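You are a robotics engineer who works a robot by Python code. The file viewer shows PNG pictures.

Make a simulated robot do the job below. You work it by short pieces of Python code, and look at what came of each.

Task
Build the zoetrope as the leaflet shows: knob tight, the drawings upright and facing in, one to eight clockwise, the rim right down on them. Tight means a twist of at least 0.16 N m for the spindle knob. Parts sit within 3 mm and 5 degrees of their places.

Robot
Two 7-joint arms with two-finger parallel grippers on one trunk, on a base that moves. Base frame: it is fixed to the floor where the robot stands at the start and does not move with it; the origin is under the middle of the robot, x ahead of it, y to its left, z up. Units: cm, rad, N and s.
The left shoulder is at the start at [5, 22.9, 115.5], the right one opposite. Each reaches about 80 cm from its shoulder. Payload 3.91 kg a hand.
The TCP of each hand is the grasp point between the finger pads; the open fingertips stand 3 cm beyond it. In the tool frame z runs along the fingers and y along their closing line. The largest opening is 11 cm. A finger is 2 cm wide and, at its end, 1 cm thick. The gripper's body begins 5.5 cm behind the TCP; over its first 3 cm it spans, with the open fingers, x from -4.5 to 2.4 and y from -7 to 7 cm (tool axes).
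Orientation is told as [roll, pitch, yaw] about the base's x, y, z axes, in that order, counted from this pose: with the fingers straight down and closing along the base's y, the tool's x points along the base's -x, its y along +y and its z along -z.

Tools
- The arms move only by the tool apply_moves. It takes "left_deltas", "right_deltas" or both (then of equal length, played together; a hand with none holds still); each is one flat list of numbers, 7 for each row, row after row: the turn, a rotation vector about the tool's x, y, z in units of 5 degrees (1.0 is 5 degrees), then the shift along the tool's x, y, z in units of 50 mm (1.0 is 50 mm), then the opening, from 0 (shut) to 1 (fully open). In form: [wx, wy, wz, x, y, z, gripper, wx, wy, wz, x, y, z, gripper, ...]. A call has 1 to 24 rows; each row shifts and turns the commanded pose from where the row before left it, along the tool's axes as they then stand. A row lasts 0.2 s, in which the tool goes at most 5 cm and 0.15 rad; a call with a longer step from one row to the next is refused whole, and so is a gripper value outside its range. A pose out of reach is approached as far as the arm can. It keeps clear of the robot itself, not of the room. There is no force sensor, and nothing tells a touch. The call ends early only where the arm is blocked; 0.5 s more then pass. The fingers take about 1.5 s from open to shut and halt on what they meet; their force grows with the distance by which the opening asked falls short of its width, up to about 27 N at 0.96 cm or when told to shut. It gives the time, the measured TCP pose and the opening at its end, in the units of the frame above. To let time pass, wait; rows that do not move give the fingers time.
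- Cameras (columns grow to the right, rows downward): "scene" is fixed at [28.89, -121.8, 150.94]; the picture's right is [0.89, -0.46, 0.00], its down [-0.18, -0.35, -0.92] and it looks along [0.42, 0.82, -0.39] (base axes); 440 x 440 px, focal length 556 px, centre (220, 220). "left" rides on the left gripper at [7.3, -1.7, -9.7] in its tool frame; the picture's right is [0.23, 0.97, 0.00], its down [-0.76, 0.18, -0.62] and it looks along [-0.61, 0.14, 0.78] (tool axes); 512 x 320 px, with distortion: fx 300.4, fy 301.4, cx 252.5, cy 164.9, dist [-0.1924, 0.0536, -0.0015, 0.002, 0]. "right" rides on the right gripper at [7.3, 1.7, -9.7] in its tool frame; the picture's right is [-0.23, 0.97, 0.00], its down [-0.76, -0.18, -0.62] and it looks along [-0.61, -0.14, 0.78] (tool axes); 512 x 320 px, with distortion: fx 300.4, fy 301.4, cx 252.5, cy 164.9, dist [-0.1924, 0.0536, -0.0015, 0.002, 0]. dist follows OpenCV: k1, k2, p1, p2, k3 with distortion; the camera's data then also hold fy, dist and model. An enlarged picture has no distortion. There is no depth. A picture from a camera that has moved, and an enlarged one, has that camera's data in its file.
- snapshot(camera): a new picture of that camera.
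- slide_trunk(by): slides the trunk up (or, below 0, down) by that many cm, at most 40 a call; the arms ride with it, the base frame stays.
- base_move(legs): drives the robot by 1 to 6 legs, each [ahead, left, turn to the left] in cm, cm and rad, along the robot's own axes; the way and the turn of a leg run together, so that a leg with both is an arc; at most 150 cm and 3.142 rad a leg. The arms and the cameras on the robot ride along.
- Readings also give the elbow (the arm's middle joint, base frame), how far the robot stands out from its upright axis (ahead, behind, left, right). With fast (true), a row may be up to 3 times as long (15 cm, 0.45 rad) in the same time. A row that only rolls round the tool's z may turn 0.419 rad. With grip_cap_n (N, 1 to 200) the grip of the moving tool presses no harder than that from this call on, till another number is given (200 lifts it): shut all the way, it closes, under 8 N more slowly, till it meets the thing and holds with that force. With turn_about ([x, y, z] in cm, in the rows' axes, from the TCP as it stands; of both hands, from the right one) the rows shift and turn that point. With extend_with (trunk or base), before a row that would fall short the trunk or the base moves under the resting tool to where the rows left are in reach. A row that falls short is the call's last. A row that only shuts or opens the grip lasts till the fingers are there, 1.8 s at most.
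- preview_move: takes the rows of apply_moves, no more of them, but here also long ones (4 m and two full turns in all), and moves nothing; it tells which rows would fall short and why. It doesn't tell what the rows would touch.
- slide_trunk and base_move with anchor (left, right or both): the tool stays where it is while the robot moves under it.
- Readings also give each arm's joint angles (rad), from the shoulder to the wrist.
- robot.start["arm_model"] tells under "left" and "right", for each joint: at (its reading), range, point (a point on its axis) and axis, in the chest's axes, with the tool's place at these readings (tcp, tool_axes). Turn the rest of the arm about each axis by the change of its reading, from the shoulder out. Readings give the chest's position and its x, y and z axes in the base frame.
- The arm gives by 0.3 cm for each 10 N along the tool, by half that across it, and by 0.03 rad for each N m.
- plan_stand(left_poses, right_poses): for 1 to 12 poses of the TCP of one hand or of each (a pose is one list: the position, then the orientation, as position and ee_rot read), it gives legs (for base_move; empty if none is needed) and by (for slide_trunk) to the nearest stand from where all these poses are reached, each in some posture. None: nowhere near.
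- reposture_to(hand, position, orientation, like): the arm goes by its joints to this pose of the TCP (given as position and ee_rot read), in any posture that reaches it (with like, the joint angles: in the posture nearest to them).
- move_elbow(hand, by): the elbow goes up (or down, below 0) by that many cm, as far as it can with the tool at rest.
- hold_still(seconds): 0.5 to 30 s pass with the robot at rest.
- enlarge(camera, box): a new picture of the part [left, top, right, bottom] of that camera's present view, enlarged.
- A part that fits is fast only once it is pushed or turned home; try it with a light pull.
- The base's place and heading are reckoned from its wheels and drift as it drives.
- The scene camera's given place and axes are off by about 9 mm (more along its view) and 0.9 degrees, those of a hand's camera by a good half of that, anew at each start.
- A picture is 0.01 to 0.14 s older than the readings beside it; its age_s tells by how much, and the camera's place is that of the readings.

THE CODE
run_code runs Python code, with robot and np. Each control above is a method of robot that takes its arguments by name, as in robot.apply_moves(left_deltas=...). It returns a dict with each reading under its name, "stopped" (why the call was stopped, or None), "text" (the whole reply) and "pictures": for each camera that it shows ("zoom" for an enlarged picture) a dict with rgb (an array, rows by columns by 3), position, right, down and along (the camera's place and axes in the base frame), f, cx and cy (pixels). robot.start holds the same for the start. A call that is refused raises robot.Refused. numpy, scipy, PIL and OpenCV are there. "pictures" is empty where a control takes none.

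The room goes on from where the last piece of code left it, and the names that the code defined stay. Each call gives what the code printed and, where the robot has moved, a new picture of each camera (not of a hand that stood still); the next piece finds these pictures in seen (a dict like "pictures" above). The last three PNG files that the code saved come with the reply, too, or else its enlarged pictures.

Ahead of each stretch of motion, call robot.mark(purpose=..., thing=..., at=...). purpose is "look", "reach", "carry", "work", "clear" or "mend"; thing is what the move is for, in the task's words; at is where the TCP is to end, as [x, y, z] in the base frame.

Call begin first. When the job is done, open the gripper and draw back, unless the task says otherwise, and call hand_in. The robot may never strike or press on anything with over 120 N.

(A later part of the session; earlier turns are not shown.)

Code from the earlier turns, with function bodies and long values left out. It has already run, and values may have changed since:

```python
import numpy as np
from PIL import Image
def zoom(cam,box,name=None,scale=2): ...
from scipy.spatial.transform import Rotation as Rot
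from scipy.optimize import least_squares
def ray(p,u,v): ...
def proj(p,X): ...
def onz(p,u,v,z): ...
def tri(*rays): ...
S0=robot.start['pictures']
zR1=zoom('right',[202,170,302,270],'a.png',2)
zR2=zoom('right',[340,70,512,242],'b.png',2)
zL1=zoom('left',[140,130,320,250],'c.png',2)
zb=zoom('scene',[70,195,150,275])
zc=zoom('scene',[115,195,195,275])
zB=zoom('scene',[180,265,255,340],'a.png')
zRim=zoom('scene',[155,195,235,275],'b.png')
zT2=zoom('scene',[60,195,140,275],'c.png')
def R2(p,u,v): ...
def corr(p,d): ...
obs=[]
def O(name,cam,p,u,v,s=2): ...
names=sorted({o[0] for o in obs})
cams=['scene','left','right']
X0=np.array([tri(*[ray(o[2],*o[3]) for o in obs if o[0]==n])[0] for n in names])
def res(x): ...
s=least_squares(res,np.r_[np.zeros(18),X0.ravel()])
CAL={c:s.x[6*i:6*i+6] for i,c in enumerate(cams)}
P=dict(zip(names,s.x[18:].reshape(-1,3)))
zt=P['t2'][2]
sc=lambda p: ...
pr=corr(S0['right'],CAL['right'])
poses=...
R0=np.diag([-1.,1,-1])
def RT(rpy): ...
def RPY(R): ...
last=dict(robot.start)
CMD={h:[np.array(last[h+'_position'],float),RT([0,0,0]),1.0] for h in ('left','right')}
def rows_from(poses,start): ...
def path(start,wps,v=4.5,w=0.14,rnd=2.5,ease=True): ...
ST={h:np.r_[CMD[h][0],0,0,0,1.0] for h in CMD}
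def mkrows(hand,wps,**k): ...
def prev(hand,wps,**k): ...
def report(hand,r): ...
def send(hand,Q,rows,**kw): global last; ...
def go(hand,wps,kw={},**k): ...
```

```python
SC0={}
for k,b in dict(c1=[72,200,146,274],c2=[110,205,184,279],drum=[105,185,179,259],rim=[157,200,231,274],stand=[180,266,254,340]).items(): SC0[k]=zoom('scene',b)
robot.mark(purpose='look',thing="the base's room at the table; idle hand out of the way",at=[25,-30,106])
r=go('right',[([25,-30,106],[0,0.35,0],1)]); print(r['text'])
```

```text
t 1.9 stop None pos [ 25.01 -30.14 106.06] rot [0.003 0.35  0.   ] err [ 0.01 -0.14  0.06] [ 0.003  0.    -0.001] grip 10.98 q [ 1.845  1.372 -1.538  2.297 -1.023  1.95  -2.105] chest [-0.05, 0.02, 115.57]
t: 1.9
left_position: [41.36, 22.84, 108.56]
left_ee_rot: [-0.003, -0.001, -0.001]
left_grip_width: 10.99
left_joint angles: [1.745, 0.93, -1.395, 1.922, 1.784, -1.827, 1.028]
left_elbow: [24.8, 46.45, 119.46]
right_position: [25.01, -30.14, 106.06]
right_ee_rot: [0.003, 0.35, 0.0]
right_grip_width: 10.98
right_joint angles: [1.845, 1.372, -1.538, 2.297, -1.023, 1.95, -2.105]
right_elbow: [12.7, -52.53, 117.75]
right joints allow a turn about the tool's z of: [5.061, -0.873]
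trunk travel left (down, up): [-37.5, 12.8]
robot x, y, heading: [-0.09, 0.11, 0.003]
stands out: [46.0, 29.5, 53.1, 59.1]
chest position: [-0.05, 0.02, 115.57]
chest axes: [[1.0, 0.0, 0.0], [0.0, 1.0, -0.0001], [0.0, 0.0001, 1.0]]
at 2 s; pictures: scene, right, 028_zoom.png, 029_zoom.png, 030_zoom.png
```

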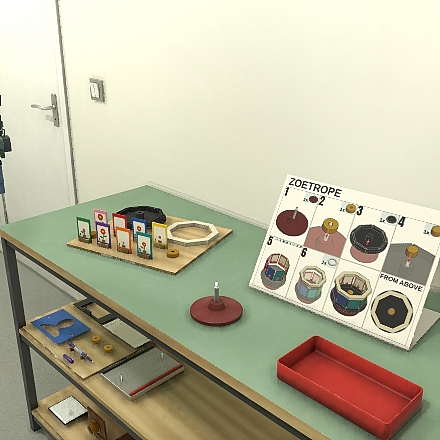

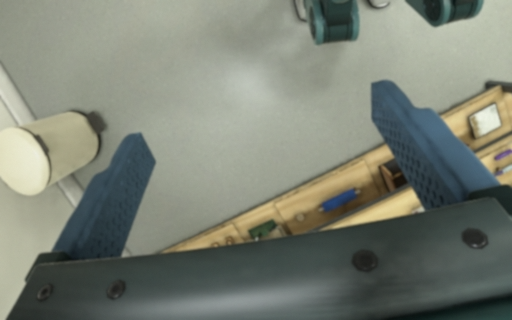

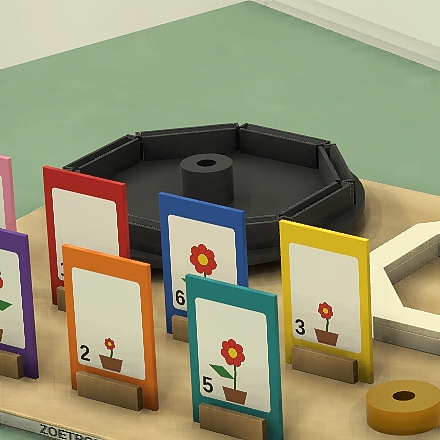

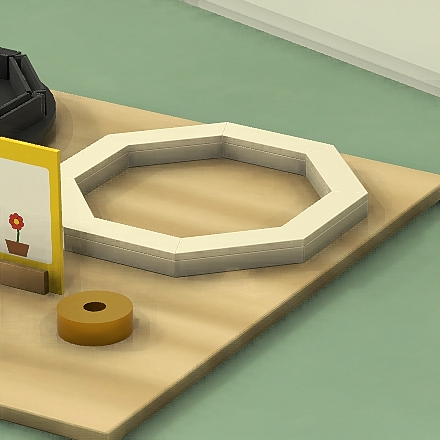

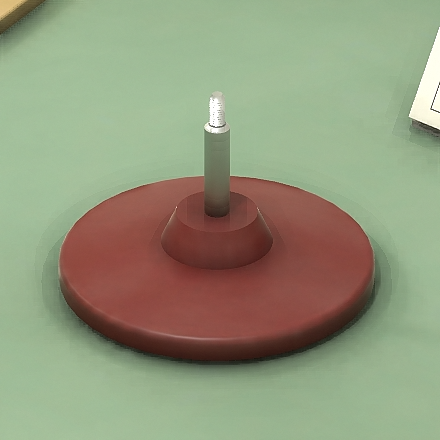

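```python
z=zoom('right',[270,0,512,150],'a.png')
pr=corr(seen['right'],CAL['right'])
for uv in [(318,43),(355,40),(435,25),(480,12),(300,20),(380,7)]:
    print(uv,[onz(pr,*uv,zz) for zz in (0,15,30,45,60)])
for uv in [(160,252),(380,145),(500,86)]:
    print('shelf',uv,[onz(pr,*uv,zz) for zz in (15,20,25)])
```

```text
(318, 43) [array([ 16.932, -12.232,   0.   ]), array([ 17.505, -14.332,  15.   ]), array([ 18.078, -16.433,  30.   ]), array([ 18.651, -18.533,  45.   ]), array([ 19.224, -20.634,  60.   ])]
(355, 40) [array([18.449,  1.538,  0.   ]), array([18.828, -2.323, 15.   ]), array([19.207, -6.184, 30.   ]), array([ 19.586, -10.045,  45.   ]), array([ 19.965, -13.905,  60.   ])]
(435, 25) [array([18.029, 33.024,  0.   ]), array([18.461, 25.138, 15.   ]), array([18.894, 17.252, 30.   ]), array([19.327,  9.366, 45.   ]), array([19.76,  1.48, 60.  ])]
(480, 12) [array([16.029, 51.488,  0.   ]), array([16.718, 41.242, 15.   ]), array([17.406, 30.995, 30.   ]), array([18.095, 20.749, 45.   ]), array([18.783, 10.503, 60.   ])]
(300, 20) [array([  7.437, -17.148,   0.   ]), array([  9.224, -18.62 ,  15.   ]), array([ 11.011, -20.092,  30.   ]), array([ 12.797, -21.564,  45.   ]), array([ 14.584, -23.036,  60.   ])]
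(380, 7) [array([ 8.295, 12.774,  0.   ]), array([ 9.972,  7.477, 15.   ]), array([11.649,  2.18 , 30.   ]), array([13.326, -3.118, 45.   ]), array([15.004, -8.415, 60.   ])]
shelf (160, 252) [array([ 84.596, -92.3  ,  15.   ]), array([ 81.509, -89.191,  20.   ]), array([ 78.422, -86.082,  25.   ])]
shelf (380, 145) [array([55.414,  1.554, 15.   ]), array([53.752,  0.078, 20.   ]), array([52.091, -1.399, 25.   ])]
shelf (500, 86) [array([42.411, 47.825, 15.   ]), array([41.385, 44.088, 20.   ]), array([40.359, 40.351, 25.   ])]
at 2 s; pictures: a.png
```

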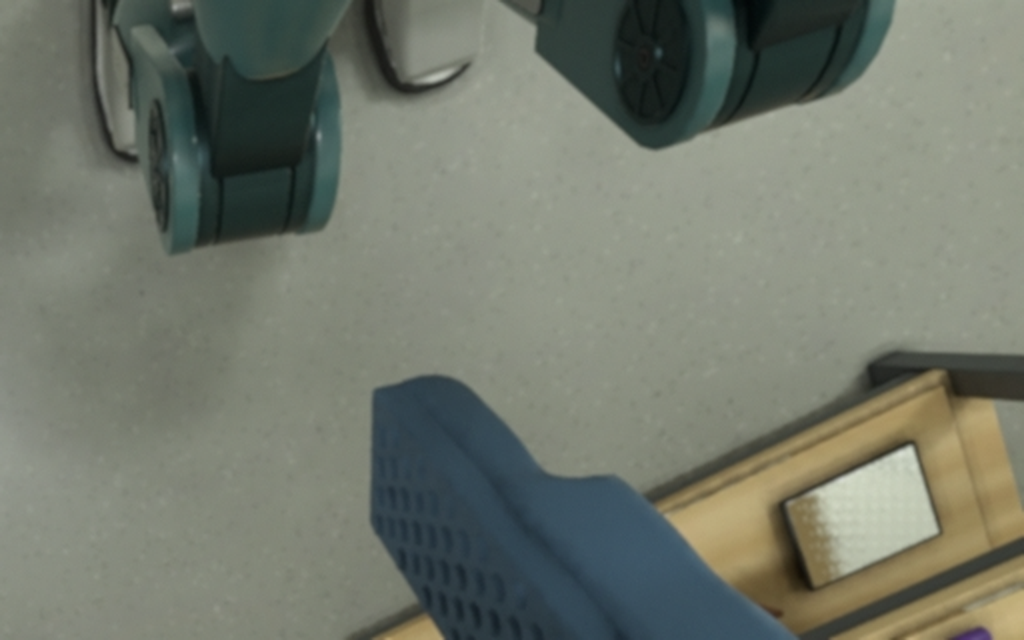

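```python
AM=robot.start['arm_model']
def fk(hand,q):
    m=AM[hand]; R=np.eye(3); t=np.zeros(3); pts=[]
    for i in range(7):
        a=np.array(m['axis'][i]); a=a/np.linalg.norm(a); c=np.array(m['point'][i])
        pts.append(R@c+t)
        Ri=Rot.from_rotvec(a*(q[i]-m['at'][i])).as_matrix()
        t=t+R@(c-Ri@c); R=R@Ri
    return R@np.array(m['tcp'])+t, R@np.array(m['tool_axes']).T, np.array(pts)
def ik(hand,p,R,q0,stand,zc=115.55):
    Rb=Rot.from_euler('z',stand[2]).as_matrix(); pc=Rb.T@(np.array(p)-[stand[0],stand[1],zc]); Rc=Rb.T@R
    rg=np.array(AM[hand]['range'])
    def f(q):
        a,B,pts=fk(hand,q); return np.r_[(a-pc),30*Rot.from_matrix(B@Rc.T).as_rotvec(),0.05*(q-q0)[:6],0.004*(pts[3][2]-0)]
    s=least_squares(f,np.clip(q0,rg[:,0]+.03,rg[:,1]-.03),bounds=(rg[:,0]+.02,rg[:,1]-.02))
    return s.x,np.linalg.norm(s.fun[:6]),np.minimum(s.x-rg[:,0],rg[:,1]-s.x).min()
q0=np.array(AM['left']['at'])
tg=dict(washer=[83.2,8.8,86],drum=[83.5,36.1,87],knob=[67,31.2,86],green=[63.9,29.3,91],teal=[76,10,91],rim=[88,14,86],sp=[80.7,-22.5,92],spfar=[86,-26,96],sphi=[86,-26,106],spnear=[76,-19,96])
for stand in [(32.7,-19.7,0),(30.5,-18,-.15),(28.1,-16.7,-.3)]:
    print(stand)
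    for n,p in tg.items():
        q,e,m=ik('left',p,RT([0,0,0]),q0,stand); print('  ',n,q,round(e,2),round(m,2))
```

```text
(32.7, -19.7, 0)
   washer [ 1.448  0.858 -1.726  1.517  1.502 -1.32   0.674] 0.0 0.69
   drum [ 1.403  1.031 -1.648  0.853  1.652 -1.348 -0.184] 0.0 0.66
   knob [ 1.406  1.596 -1.748  1.764  1.507 -1.235  0.178] 0.0 0.75
   green [ 1.507  1.73  -1.697  1.957  1.508 -1.391  0.232] 0.0 0.56
   teal [ 1.486  1.091 -1.644  1.877  1.488 -1.441  0.793] 0.0 0.57
   rim [ 1.441  0.796 -1.707  1.206  1.567 -1.325  0.417] 0.0 0.68
   sp [ 1.526  0.119 -1.656  1.34   1.548 -1.473  1.224] 0.0 0.52
   spfar [ 1.565 -0.092 -1.581  0.919  1.572 -1.559  1.011] 0.0 0.31
   sphi [ 1.687 -0.124 -1.406  0.85   1.559 -1.759  0.982] 0.0 0.25
   spnear [ 1.557  0.284 -1.571  1.653  1.557 -1.568  1.369] 0.0 0.44
(30.5, -18, -0.15)
   washer [ 1.434  1.022 -1.714  1.578  1.495 -1.312  0.72 ] 0.0 0.7
   drum [ 1.384  1.235 -1.652  0.968  1.668 -1.324 -0.127] 0.0 0.68
   knob [ 1.452  1.775 -1.816  1.82   1.502 -1.215  0.205] 0.0 0.69
   green [ 1.539  1.914 -1.734  2.01   1.498 -1.392  0.251] 0.0 0.5
   teal [ 1.475  1.252 -1.639  1.93   1.486 -1.433  0.835] 0.0 0.57
   rim [ 1.429  0.972 -1.696  1.284  1.562 -1.315  0.468] 0.0 0.69
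   sp [ 1.525  0.262 -1.65   1.376  1.545 -1.473  1.267] 0.0 0.53
   spfar [ 1.563  0.062 -1.577  0.971  1.568 -1.561  1.059] 0.0 0.45
   sphi [ 1.677  0.029 -1.407  0.905  1.552 -1.767  1.033] 0.0 0.24
   spnear [ 1.554  0.422 -1.567  1.683  1.556 -1.569  1.411] 0.0 0.44
(28.1, -16.7, -0.3)
   washer [ 1.414  1.192 -1.701  1.613  1.499 -1.298  0.734] 0.0 0.71
   drum [ 1.368  1.41  -1.679  1.008  1.711 -1.293 -0.121] 0.0 0.71
   knob [ 1.502  1.949 -1.871  1.838  1.497 -1.214  0.198] 0.0 0.62
   green [ 1.561  2.092 -1.753  2.026  1.491 -1.398  0.24 ] 0.0 0.47
   teal [ 1.469  1.423 -1.642  1.96   1.491 -1.417  0.843] 0.0 0.55
   rim [ 1.41   1.146 -1.685  1.326  1.569 -1.301  0.483] 0.0 0.71
   sp [ 1.522  0.427 -1.643  1.418  1.541 -1.473  1.294] 0.0 0.53
   spfar [ 1.561  0.236 -1.572  1.03   1.564 -1.563  1.094] 0.0 0.44
   sphi [ 1.67   0.203 -1.408  0.968  1.547 -1.776  1.07 ] 0.0 0.23
   spnear [ 1.552  0.583 -1.563  1.719  1.555 -1.57   1.435] 0.0 0.44
at 2 s; pictures: none, as the robot has not moved
```

```python
robot.mark(purpose='reach',thing='washer (stand at the table)',at=[74.4,-7.1,108.5])
r=robot.base_move(legs=[[30.5,-12.4,-0.3]]); last=r; print(r['text'])
```

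```text
t: 4.4
left_position: [74.77, -6.68, 108.43]
left_ee_rot: [-0.001, 0.0, -0.296]
left_grip_width: 10.99
left_joint angles: [1.745, 0.93, -1.395, 1.922, 1.784, -1.827, 1.028]
left_elbow: [65.63, 20.94, 119.23]
right_position: [43.71, -52.48, 105.89]
right_ee_rot: [0.0, 0.35, -0.298]
right_grip_width: 10.98
right_joint angles: [1.845, 1.372, -1.538, 2.295, -1.025, 1.95, -2.105]
right_elbow: [25.4, -70.78, 117.81]
trunk travel left (down, up): [-37.5, 12.8]
robot x, y, heading: [28.5, -16.57, -0.296]
stands out: [46.1, 29.5, 53.1, 59.1]
chest position: [28.67, -16.5, 115.55]
chest axes: [[0.9567, -0.2911, -0.0004], [0.2911, 0.9567, 0.0002], [0.0004, -0.0003, 1.0]]
at 4 s; pictures: scene, right, left
```

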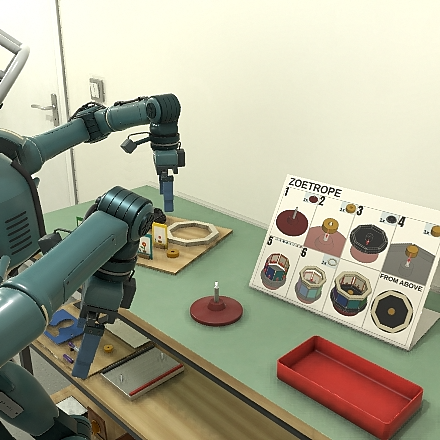

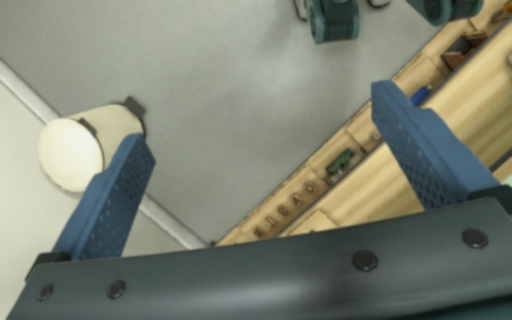

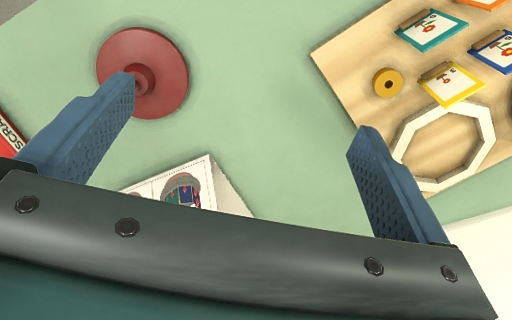

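```python
def sync(hand,r=None):
    r=r or last; ST[hand][:3]=r[hand+'_position']; ST[hand][3:6]=r[hand+'_ee_rot']
sync('left'); sync('right')
L1=seen['left']
L1a=zoom('left',[300,10,460,110],'a.png'); L1b=zoom('left',[370,90,512,200],'b.png'); L1c=zoom('left',[70,20,220,125],'c.png')
L1d=zoom('left',[390,0,512,110])
F1=zoom('scene',[130,140,204,214])
```

```text
at 4 s; pictures: a.png, b.png, c.png
```

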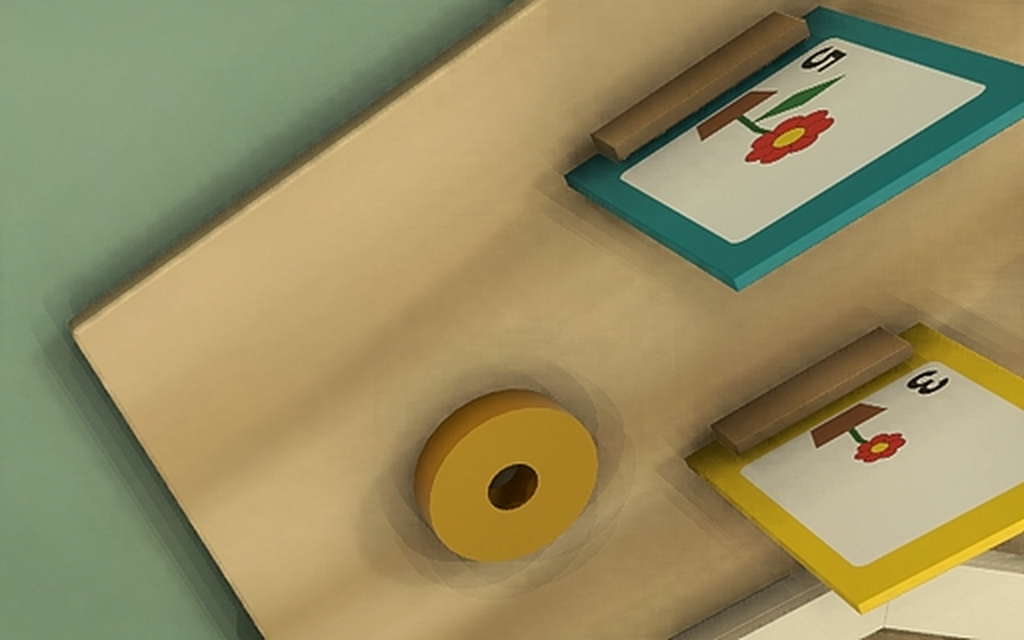

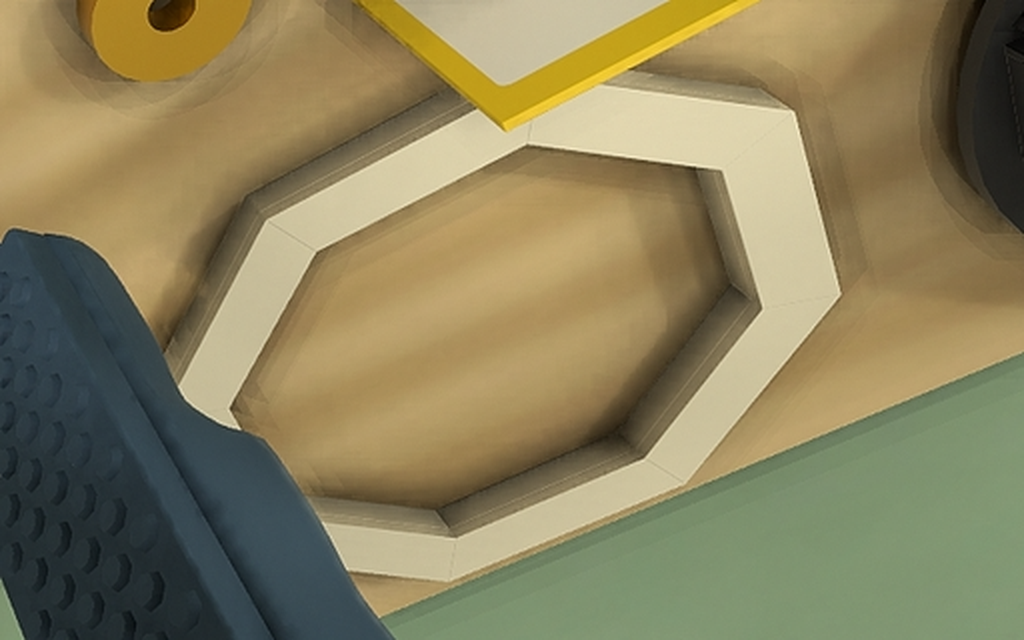

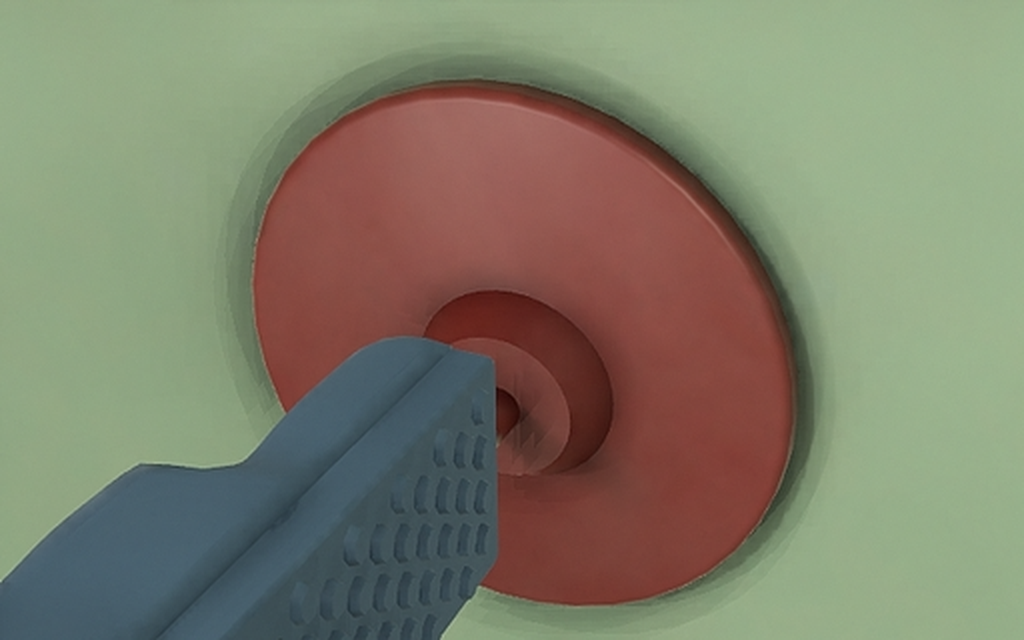

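```python
def show(p,name,scale=2):
    im=Image.fromarray(p['rgb']); im.resize((im.width*scale,im.height*scale),Image.LANCZOS).save(name)
show(L1d,'a.png'); show(F1,'b.png'); show(L1,'c.png')
```

```text
at 4 s; pictures: a.png, b.png, c.png
```

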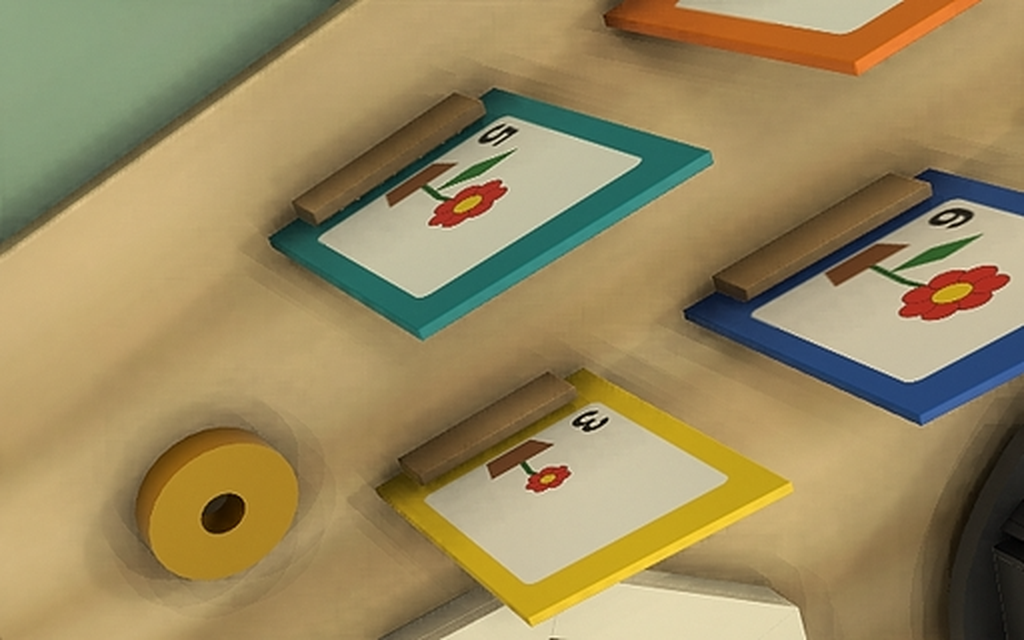

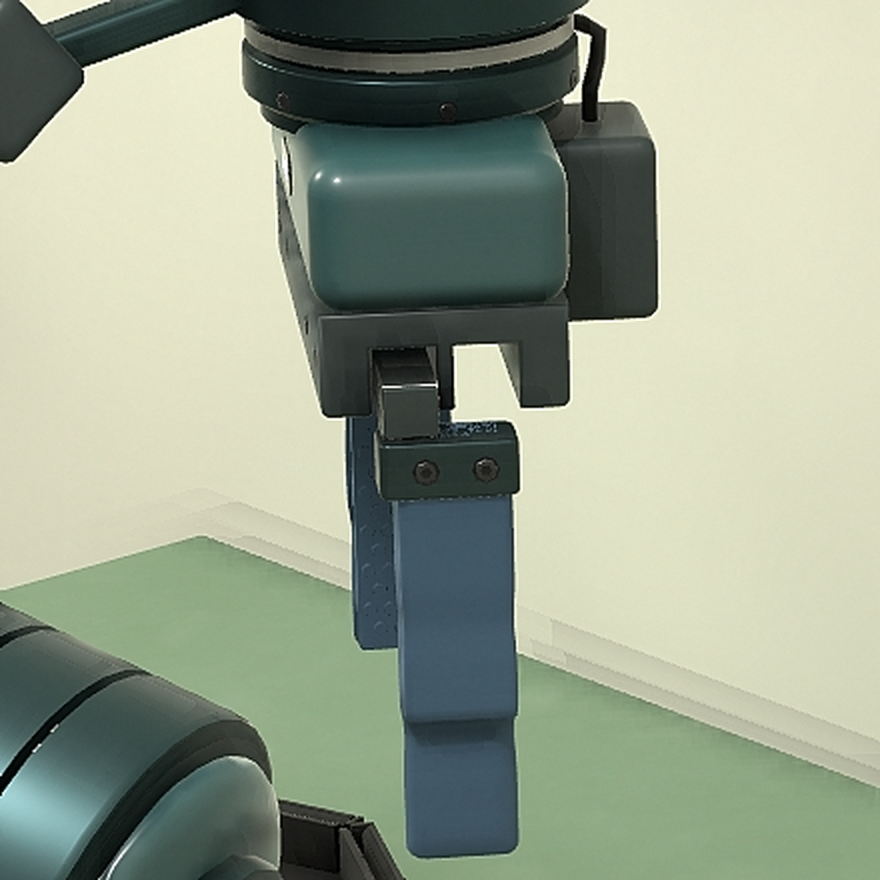

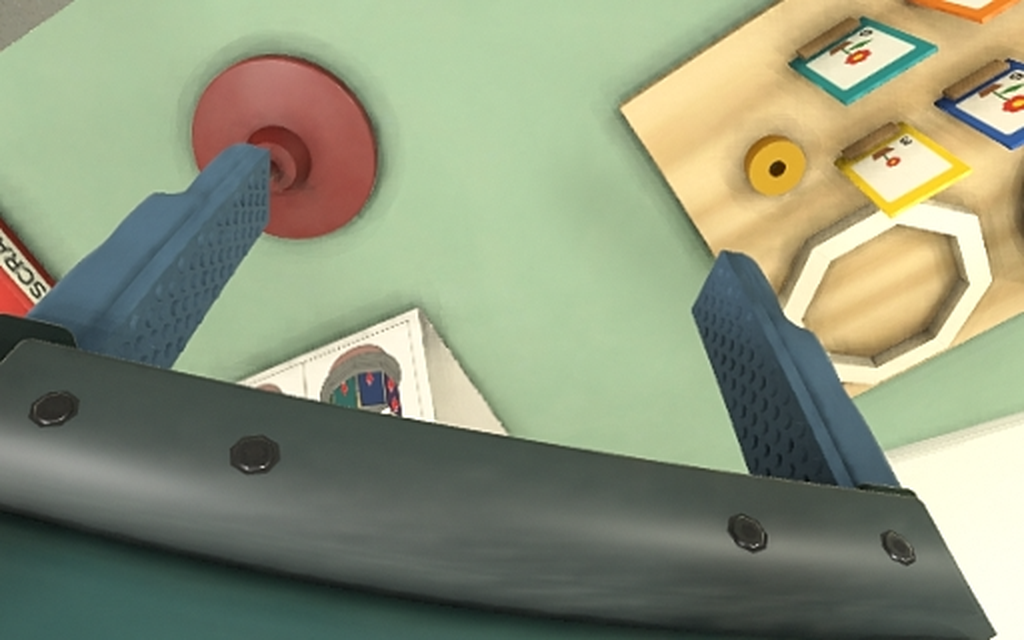

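```python
from PIL import ImageDraw
def over(p,name,pts=(),lines=(),scale=2,col=(255,0,255),gain=1.0,gamma=1.0):
    a=np.clip(255*(p['rgb']/255.*gain)**gamma,0,255).astype(np.uint8)
    im=Image.fromarray(a); im=im.resize((im.width*scale,im.height*scale),Image.LANCZOS); d=ImageDraw.Draw(im)
    for X in pts:
        u,v=proj(p,X)[0]*scale; d.line([u-5,v,u+5,v],fill=col); d.line([u,v-5,u,v+5],fill=col)
    for L in lines:
        uv=proj(p,L)*scale; d.line([tuple(x) for x in uv],fill=col)
    im.save(name)
def tcp(r=None,hand='left'):
    r=r or last; return np.array(r[hand+'_position'],float),RT(r[hand+'_ee_rot'])
T1=tcp()
Fa=zoom('left',[85,60,165,130]); Fb=zoom('left',[325,115,405,185])
pts=[T1[0]+T1[1]@np.array([x,y,3]) for x in (-1,1) for y in (-5.5,5.5,-6.5,6.5)]
over(Fa,'a.png',pts,gamma=.7); over(Fb,'b.png',pts,gamma=.7)
over(corr(F1,CAL['scene']),'c.png',pts)
```

```text
at 4 s; pictures: a.png, b.png, c.png
```

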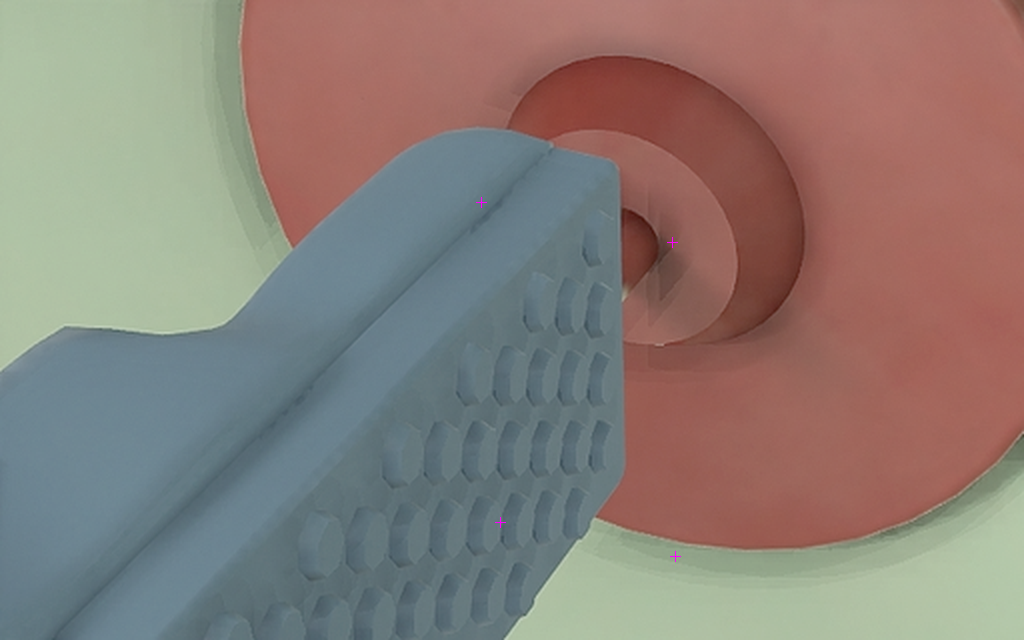

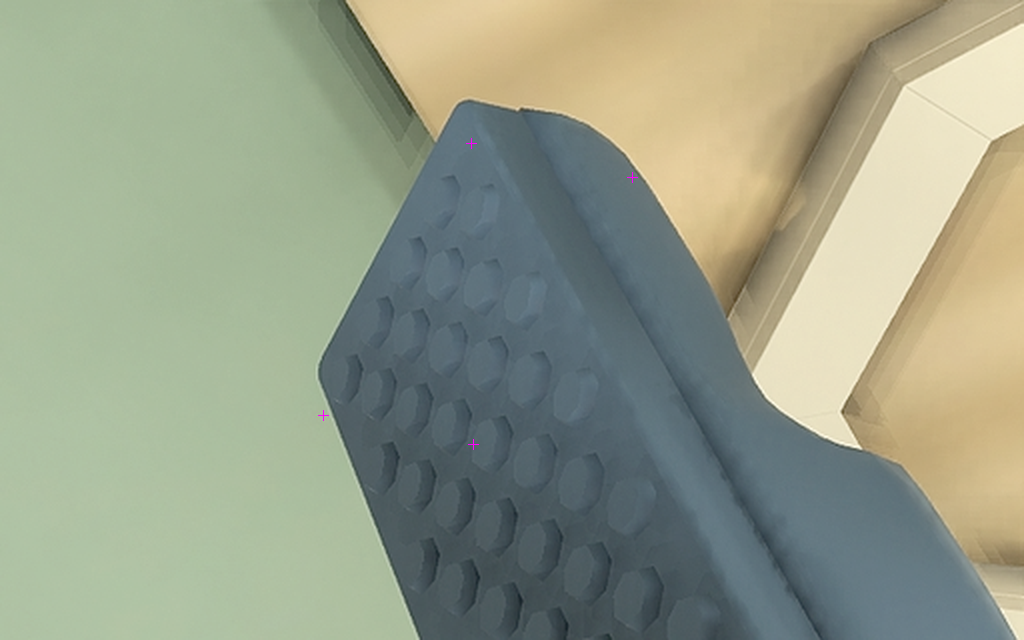

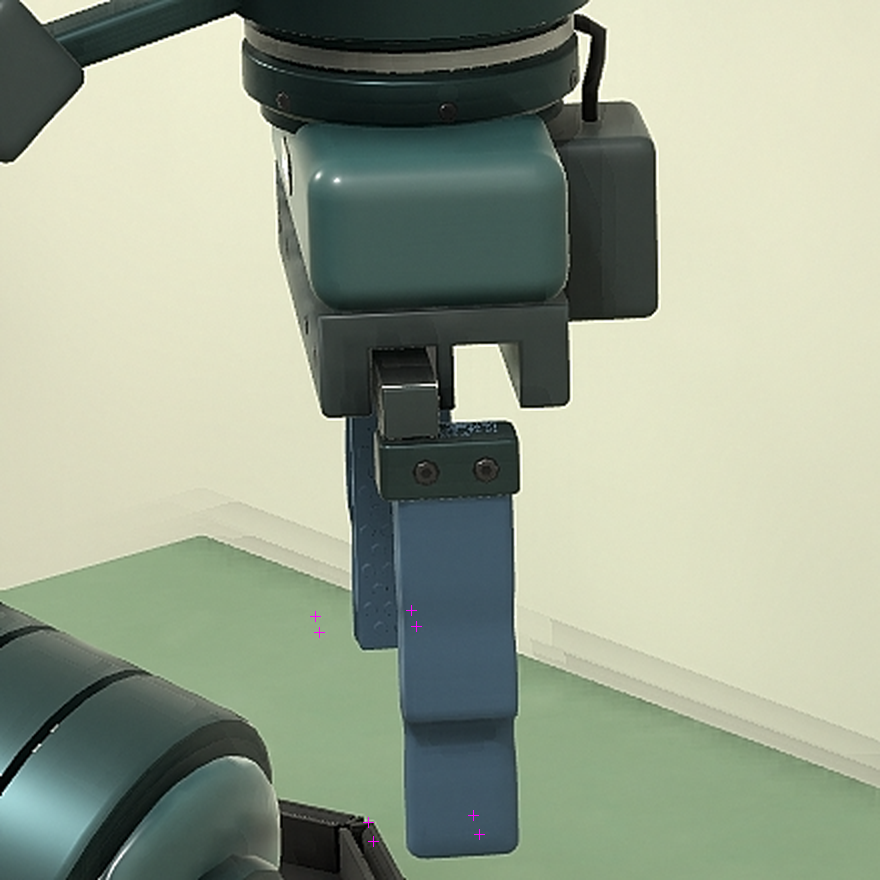

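```python
EP0={id(x) for x in (zL1,zR1,zR2)}
def add(name,cam,p,u,v,s=2): obs.append((name,cam,p,np.array([u/s,v/s])))
for n,a,b in [('tTL',(233,399),(709,151)),('tTR',(398,436),(421,330)),('tBR',(410,711),(271,238)),('tBL',(249,668),(496,88)),
              ('yTL',(408,298),(789,482)),('yTR',(569,334),(529,617)),('yBR',(578,599),(377,488)),
              ('bTR',(339,282),(918,414)),('bBL',(199,503),(930,168)),('oTR',(164,379),(855,62)),('oBR',(179,649),(606,13)),('f5',(320,543),(468,204)),('f3',(491,465),(548,478)),('f6',(266,371),(953,293))]:
    add(n,'scene',zc,*a); add(n,'left',L1d,*b)
add('wash','left',L1a,513,487); add('t1','left',L1a,74,335)
# rim top corners (inner / outer)
for n,a,b in [('ri0',(354,495),(316,253)),('ro0',(346,524),(267,221)),('ri1',(549,473),(230,408)),('ri3',(586,337),(455,538)),('ro3',(638,323),(449,581)),('ri4',(436,305),(644,458)),('ro4',(443,281),(683,485)),('ri5',(258,323),(761,308)),('ro5',(224,304),(840,294)),('ri6',(161,386),(721,171)),('ri7',(192,460),(527,144))]:
    pass
rimobs=[('ri_a',(354,495),(316,253)),('ro_a',(346,524),(267,221)),('ri_b',(549,473),(230,408)),('ri_d',(586,337),(455,538)),('ro_d',(638,323),(449,581)),('ri_e',(436,305),(644,458)),('ro_e',(443,281),(683,485)),('ri_f',(258,323),(761,308)),('ro_f',(224,304),(840,294)),('ri_g',(161,386),(721,171)),('ri_h',(192,460),(527,144))]
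for n,a,b in rimobs: add(n,'scene',zRim,*a); add(n,'left',L1b,*b)
# tool-fixed observations: (cam, pic, tcp pose, tool point, uv)
tobs=[('left',Fa,T1,[1,-5.5,3],(620,159)),('left',Fa,T1,[-1,-5.5,3],(625,478)),('left',Fb,T1,[1,5.5,3],(463,96)),('left',Fb,T1,[-1,5.5,3],(316,374)),
      ('scene',F1,T1,[1,-6.5,3],(409,859)),('scene',F1,T1,[-1,-6.5,3],(520,853)),('scene',F1,T1,[1,5.5,3],(357,651))]
SAMEZ=[['t1','t2','lab','gBL','pBL','tBR','tBL','yBR','bBL','oBR'],['gTL','gTR','pTL','pTR','rTL','tTL','tTR','yTL','yTR','bTR','oTR'],[n for n,_,_ in rimobs]]
VERT=[('gTL','gBL'),('pTL','pBL'),('sp0','sp1'),('tTL','tBL'),('tTR','tBR'),('yTR','yBR'),('oTR','oBR')]
def key(p): return tuple(np.round(p['position'],2))
def wpose(p,dp,dw,c):
    q=dict(p); R=Rot.from_rotvec(dw).as_matrix(); q['position']=c+R@(np.array(p['position'])-c)+dp
    for k in ('right','down','along'): q[k]=R@np.array(p[k])
    return q
def BA(verbose=True):
    global CAL,P,POSE,E0
    names=sorted({o[0] for o in obs}); keys=sorted({key(o[2]) for o in obs if o[1]!='scene'})
    X0=np.array([P[n] if n in P else tri(*[ray(corr(o[2],CAL[o[1]]),*o[3]) for o in obs if o[0]==n])[0] for n in names])
    pics={}
    for o in obs: pics.setdefault(id(o[2]),(o[1],o[2],[]))[2].append((names.index(o[0]),o[3]))
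    nk=len(keys)
    def res(x):
        D={c:x[6*i:6*i+6] for i,c in enumerate(cams)}; e0=x[18:24]; pk=x[24:24+6*nk].reshape(-1,6); X=x[24+6*nk:].reshape(-1,3); Q=dict(zip(names,X)); r=[]
        for c,p,l in pics.values():
            q=corr(p,D[c])
            if c!='scene':
                d=pk[keys.index(key(p))]; q=wpose(q,d[:3],d[3:],q['position']+12*q['along'])
            if id(p) in EP0: q=wpose(q,e0[:3],e0[3:],np.array([28,-16,60.]))
            r.append((proj(q,X[[i for i,_ in l]])-np.array([uv for _,uv in l])).ravel()/0.8)
        for c,p,T,xt,uv in tobs: r.append((proj(corr(p,D[c]),T[0]+T[1]@np.array(xt))[0]-np.array(uv)/2)/(2.0))
        for c in cams:
            k=1.5 if c=='scene' else .55
            r+= [D[c][:3]/(.6*k),D[c][3:]/(.01*k)]
        r+=[e0/[.5,.5,.1,.001,.001,.01],(pk/[.04,.04,.04,.0015,.0015,.0015]).ravel()]
        for g in SAMEZ:
            zz=np.array([Q[n][2] for n in g]); r.append((zz-zz.mean())/.03)
        for a,b in VERT: r.append((Q[a][:2]-Q[b][:2])/.1)
        return np.concatenate(r)
    x0=np.r_[np.concatenate([CAL[c] for c in cams]),np.zeros(6+6*nk),X0.ravel()]
    s=least_squares(res,x0,loss='soft_l1',f_scale=2,x_scale='jac',max_nfev=30)
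    CAL={c:s.x[6*i:6*i+6] for i,c in enumerate(cams)}; P=dict(zip(names,s.x[24+6*nk:].reshape(-1,3))); POSE=dict(zip(keys,s.x[24:24+6*nk].reshape(-1,6))); E0=s.x[18:24]
    C=np.linalg.inv(s.jac.T@s.jac); sd=np.sqrt(np.diag(C))
    if verbose:
        print({c:np.round(v,4).tolist() for c,v in CAL.items()},'\nsd',np.round(sd[:12],4).tolist(),'\ne0',E0,'cost',s.cost,len(s.fun),'max',np.abs(s.fun).max())
    return dict(zip(names,sd[24+6*nk:].reshape(-1,3))),s
SD,s=BA()
for n in sorted(P): print(n,P[n],SD[n])
for c,p,T,xt,uv in tobs: print(c,xt,proj(corr(p,CAL[c]),T[0]+T[1]@np.array(xt))[0]*2-np.array(uv))
```

```text
{'scene': [-0.0901, -0.5078, -2.4577, 0.0133, 0.0093, -0.0082], 'left': [0.3183, 0.4038, 0.3494, 0.0068, -0.0077, -0.0115], 'right': [-0.3654, -0.2102, 0.3295, 0.0006, -0.0029, 0.0079]} 
sd [0.3691, 0.2943, 0.8571, 0.0023, 0.0027, 0.0023, 0.0607, 0.0476, 0.0303, 0.0031, 0.0036, 0.002] 
e0 [-0.587  0.266  0.036  0.    -0.     0.016] cost 69.96084608381791 274 max 5.528631600475009
bBL [76.174 24.673 82.094] [0.119 0.254 0.2  ]
bTR [78.942 20.295 89.794] [0.111 0.21  0.152]
f3 [81.658 16.397 85.493] [0.128 0.202 0.193]
f5 [75.288 12.075 86.297] [0.092 0.158 0.178]
f6 [77.61  22.637 86.569] [0.119 0.256 0.201]
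g4 [62.878 30.005 86.004] [0.133 0.258 0.18 ]
gBL [61.558 32.235 82.107] [0.14  0.27  0.198]
gTL [61.551 32.223 89.799] [0.141 0.261 0.151]
gTR [64.363 27.927 89.782] [0.13  0.243 0.15 ]
hub [83.083 37.578 85.542] [0.197 0.398 0.236]
lab [65.053 20.696 82.069] [0.107 0.225 0.197]
oBR [72.624 16.112 82.1  ] [0.095 0.184 0.198]
oTR [72.6   16.009 89.797] [0.084 0.172 0.151]
p7 [66.989 24.112 87.123] [0.111 0.233 0.17 ]
pBL [65.678 26.202 82.122] [0.117 0.244 0.197]
pTL [65.621 26.161 89.788] [0.116 0.242 0.15 ]
pTR [68.59  22.102 89.782] [0.107 0.224 0.151]
rTL [72.007 30.508 89.787] [0.126 0.271 0.152]
ri_a [90.049 15.266 83.36 ] [0.182 0.212 0.212]
ri_b [95.353 14.327 83.341] [0.218 0.215 0.212]
ri_d [100.599  22.382  83.359] [0.263 0.288 0.214]
ri_e [97.762 26.748 83.33 ] [0.247 0.318 0.215]
ri_f [92.53  27.686 83.34 ] [0.211 0.315 0.215]
ri_g [88.224 24.753 83.332] [0.178 0.282 0.214]
ri_h [87.088 19.581 83.338] [0.168 0.239 0.213]
ro_a [89.043 13.719 83.35 ] [0.17  0.198 0.211]
ro_d [102.464  22.803  83.345] [0.276 0.294 0.214]
ro_e [98.784 28.294 83.34 ] [0.257 0.333 0.215]
ro_f [92.214 29.57  83.329] [0.212 0.332 0.215]
sp0 [ 80.794 -21.795  84.334] [0.142 0.15  0.198]
sp1 [ 80.763 -21.793  88.09 ] [0.137 0.148 0.175]
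t1 [79.441 -0.074 82.091] [0.104 0.103 0.195]
t2 [57.753 31.598 82.078] [0.15  0.266 0.198]
tBL [73.911 14.24  82.098] [0.095 0.173 0.198]
tBR [76.759 10.04  82.096] [0.098 0.149 0.197]
tTL [73.848 14.12  89.784] [0.084 0.16  0.15 ]
tTR [76.705  9.971 89.8  ] [0.087 0.136 0.149]
wash [83.047  9.913 83.349] [0.128 0.16  0.196]
yBR [83.15  14.331 82.099] [0.133 0.185 0.198]
yTL [80.216 18.414 89.796] [0.113 0.197 0.151]
yTR [83.079 14.253 89.789] [0.125 0.173 0.15 ]
left [1, -5.5, 3] [ 0.337 -1.971]
left [-1, -5.5, 3] [0.744 6.62 ]
left [1, 5.5, 3] [ 0.944 -4.353]
left [-1, 5.5, 3] [-4.243  0.077]
scene [1, -6.5, 3] [ 2.421 -3.3  ]
scene [-1, -6.5, 3] [-5.231 -3.178]
scene [1, 5.5, 3] [ 1.433 -2.231]
at 4 s; pictures: none, as the robot has not moved
```

```python
cl=lambda p:corr(p,CAL['left']); sc=lambda p:corr(p,CAL['scene'])
for uv in [(430,490),(597,465),(513,406),(500,562),(488,490),(538,483)]: print(np.linalg.norm(onz(cl(L1a),uv[0]/2,uv[1]/2,83.35)-P['wash']).round(2),end=' ')
YC=np.arctan2(*(P['gTL']-P['tTR'])[1::-1])-np.pi; print('card yaw',YC)
wp=[([82,8,99],[0,0,-0.9],0.55),([83.05,9.9,93],[0,0,YC],0.5)]
prev('left',wp)
robot.mark(purpose='reach',thing='washer',at=[83.05,9.9,85.3])
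go('left',wp)
T2=tcp(); L2=robot.snapshot(camera='left')['pictures']['left']
L2a=zoom('left',[150,20,330,140],'a.png'); L2b=zoom('left',[260,0,512,160],'b.png'); F2=zoom('scene',[135,195,209,269],'c.png')
```

```text
1.87 1.81 1.94 1.86 0.55 0.55 card yaw -0.9729336268490569
8 rows: every row is in reach
t 6.4 stop None pos [83.29 10.08 93.  ] rot [-0.001 -0.004 -0.973] err [ 0.24  0.18 -0.  ] [-0.004 -0.001 -0.   ] grip 5.55 q [ 1.456  1.258 -1.534  1.682  1.531 -1.499 -0.253] chest [28.68, -16.53, 115.54]
at 6 s; pictures: scene, left, a.png, b.png, c.png
```

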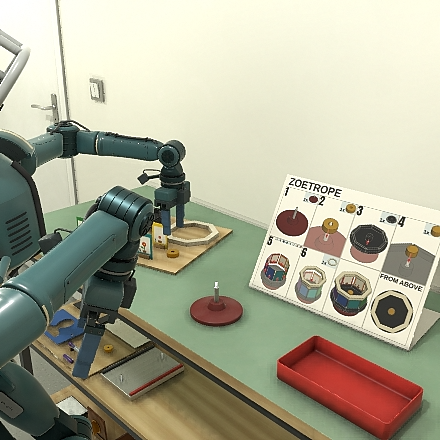

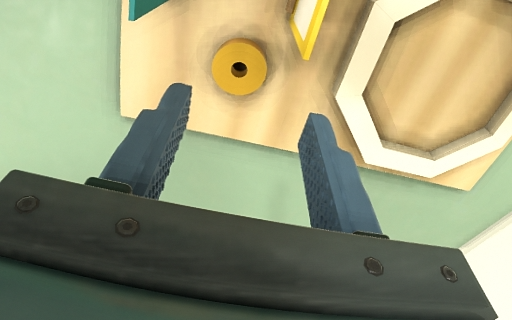

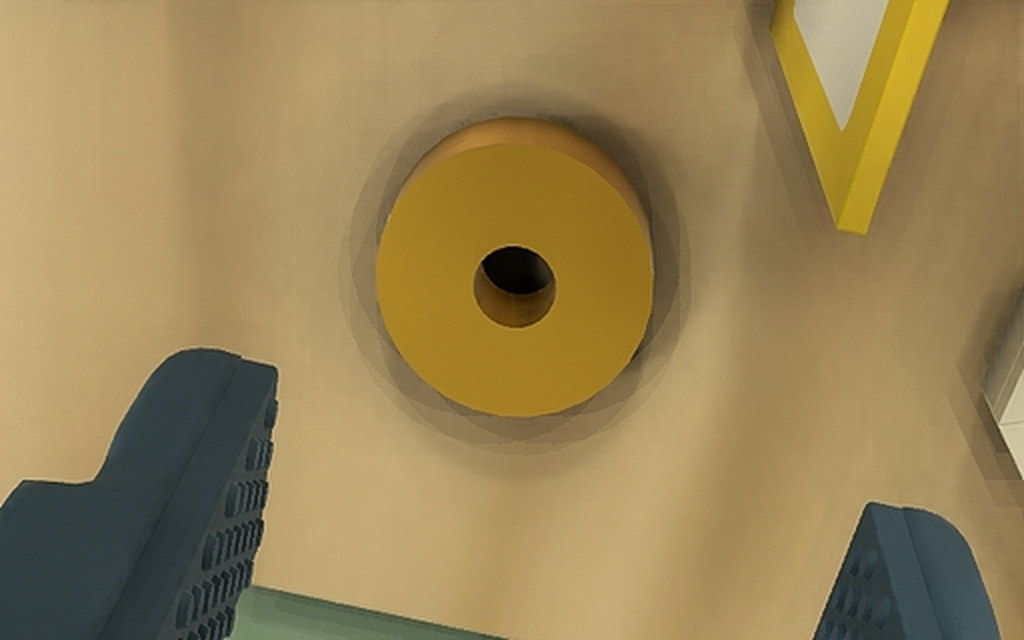

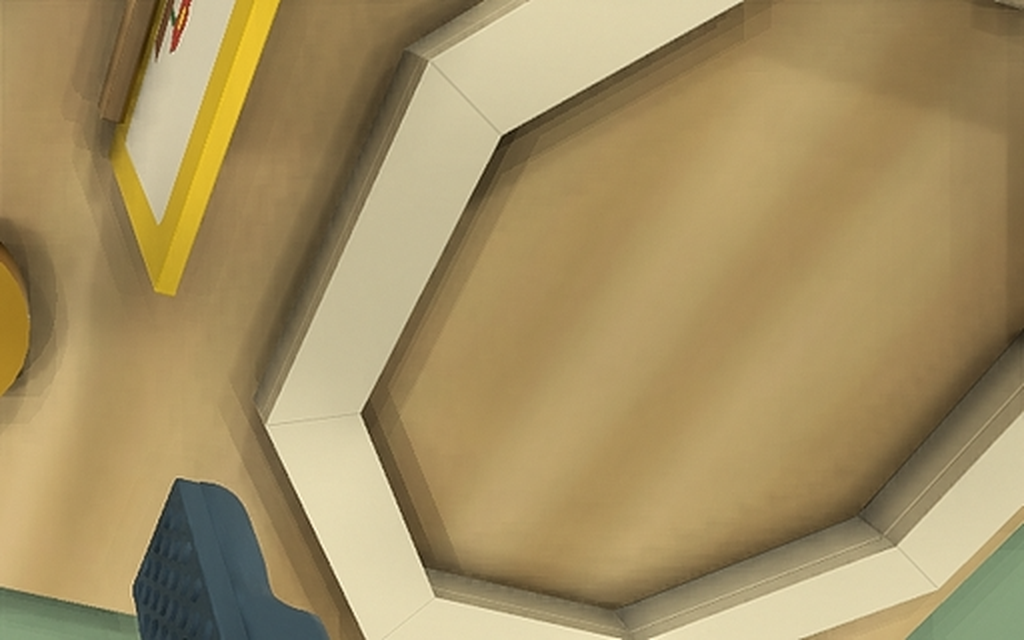

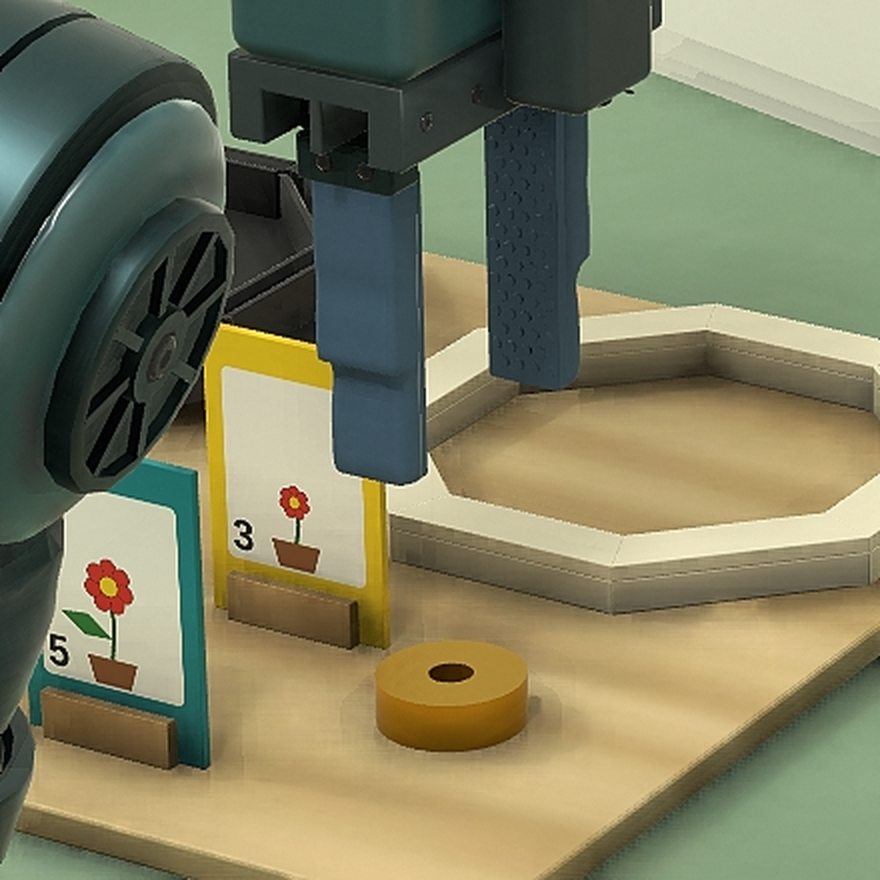

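```python
add('wash','left',L2a,515,287); add('yTR','left',L2a,838,232); add('wash','scene',F2,451,673)
for n,uv in dict(ro_a=(268,426),ri_a=(361,413),ri_h=(501,135),ri_b=(435,598),ri_d=(896,545),ro_d=(936,586)).items(): add(n,'left',L2b,*uv)
add('t1','left',L2,121.5,116,1)
add('t3','left',L2,470,190,1); add('t3','scene',zRim,855,383); SAMEZ[0].append('t3')
w=2.775
tobs+=[('left',L2a,T2,[1,-w,3],(278,366)),('left',L2a,T2,[1,w,3],(868,501)),('left',L2b,T2,[-1,w,3],(132,589)),('scene',F2,T2,[1,w,3],(490,378)),('scene',F2,T2,[-1,-w,3],(428,478))]
SD,s=BA()
for n in ['wash','t1','yTR','sp0','sp1','hub','ro_a','tTR']: print(n,P[n],SD[n])
for c,p,T,xt,uv in tobs: print(c,xt,proj(corr(p,CAL[c]),T[0]+T[1]@np.array(xt))[0]*2-np.array(uv))
print(POSE)
print('washer by this view',onz(cl(L2a),515/2,287/2,P['wash'][2]))
```

```text
{'scene': [0.0707, -0.7125, 1.2688, 0.013, 0.0052, -0.0052], 'left': [0.4954, 0.4478, 0.3266, 0.0107, -0.0168, -0.0138], 'right': [-0.0044, -0.2057, 0.5053, 0.0023, -0.0004, 0.0034]} 
sd [0.2561, 0.2071, 0.3721, 0.0015, 0.0018, 0.0018, 0.0439, 0.0379, 0.0341, 0.0024, 0.0025, 0.0017] 
e0 [ 0.056 -0.161  0.018  0.    -0.     0.01 ] cost 127.57590036275849 315 max 11.500322228767061
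wash [82.546  9.24  84.121] [0.042 0.046 0.065]
t1 [79.046 -0.466 82.917] [0.045 0.051 0.069]
yTR [82.591 13.464 90.394] [0.044 0.043 0.058]
sp0 [ 80.365 -21.678  85.139] [0.096 0.14  0.106]
sp1 [ 80.349 -21.681  88.781] [0.093 0.138 0.099]
hub [82.551 36.176 86.272] [0.13  0.255 0.143]
ro_a [88.288 12.818 84.223] [0.057 0.054 0.075]
tTR [76.425  9.377 90.396] [0.044 0.055 0.061]
left [1, -5.5, 3] [-1.731  1.922]
left [-1, -5.5, 3] [-0.     8.687]
left [1, 5.5, 3] [-5.199 -0.824]
left [-1, 5.5, 3] [-8.705  4.216]
scene [1, -6.5, 3] [2.807 1.808]
scene [-1, -6.5, 3] [-1.767  1.411]
scene [1, 5.5, 3] [ 1.898 -3.025]
left [1, -2.775, 3] [ 46.001 -17.684]
left [1, 2.775, 3] [ 36.584 -21.113]
left [-1, 2.775, 3] [21.968 -9.391]
scene [1, 2.775, 3] [-1.639 -3.356]
scene [-1, -2.775, 3] [ 3.016 -3.968]
{(np.float64(32.53), np.float64(-10.76), np.float64(126.49)): array([ 0.001, -0.   , -0.006,  0.   ,  0.   , -0.   ]), (np.float64(33.95), np.float64(21.0), np.float64(118.16)): array([-0.001, -0.001,  0.009, -0.   , -0.   ,  0.   ]), (np.float64(67.2), np.float64(-6.14), np.float64(118.13)): array([ 0.02 , -0.024, -0.01 , -0.001,  0.002, -0.001]), (np.float64(77.57), np.float64(14.92), np.float64(102.76)): array([ 0.002,  0.024,  0.032,  0.001, -0.001, -0.   ])}
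washer by this view [82.523  9.22  84.121]
at 6 s; pictures: none, as the robot has not moved
```

```python
def intool(p,T):
    return T[1].T@(p['position']-T[0]), Rot.from_matrix(T[1].T@np.stack([p['right'],p['down'],p['along']],1)).as_rotvec()
for p,T in [(L1,T1),(Fa,T1),(L2,T2),(L2a,T2),(S0['left'],tcp(robot.start))]: print(intool(p,T),p['f'],p['cx'],p['cy'])
r=robot.snapshot(camera='left'); print(r['text'])
pts=[T2[0]+T2[1]@np.array([x,y,3]) for x in (-1,1) for y in (-w,w)]
over(cl(L2),'a.png',pts); over(cl(L2a),'b.png',pts); over(cl(L1),'c.png',[T1[0]+T1[1]@np.array([x,y,3]) for x in (-1,1) for y in (-5.5,5.5)])
```

```text
(array([ 7.398, -1.701, -9.698]), array([-0.568, -0.45 ,  1.287])) 300.4 252.5 164.9
(array([ 7.398, -1.701, -9.698]), array([-0.568, -0.45 ,  1.287])) 1219.8 810.5 463.8
(array([ 7.181, -2.014, -9.787]), array([-0.567, -0.453,  1.289])) 300.4 252.5 164.9
(array([ 7.181, -2.014, -9.787]), array([-0.567, -0.453,  1.289])) 739.7 290.9 381.2
(array([ 7.399, -1.866, -9.602]), array([-0.567, -0.449,  1.286])) 300.4 252.5 164.9
taken
at 6 s; pictures: a.png, b.png, c.png
```

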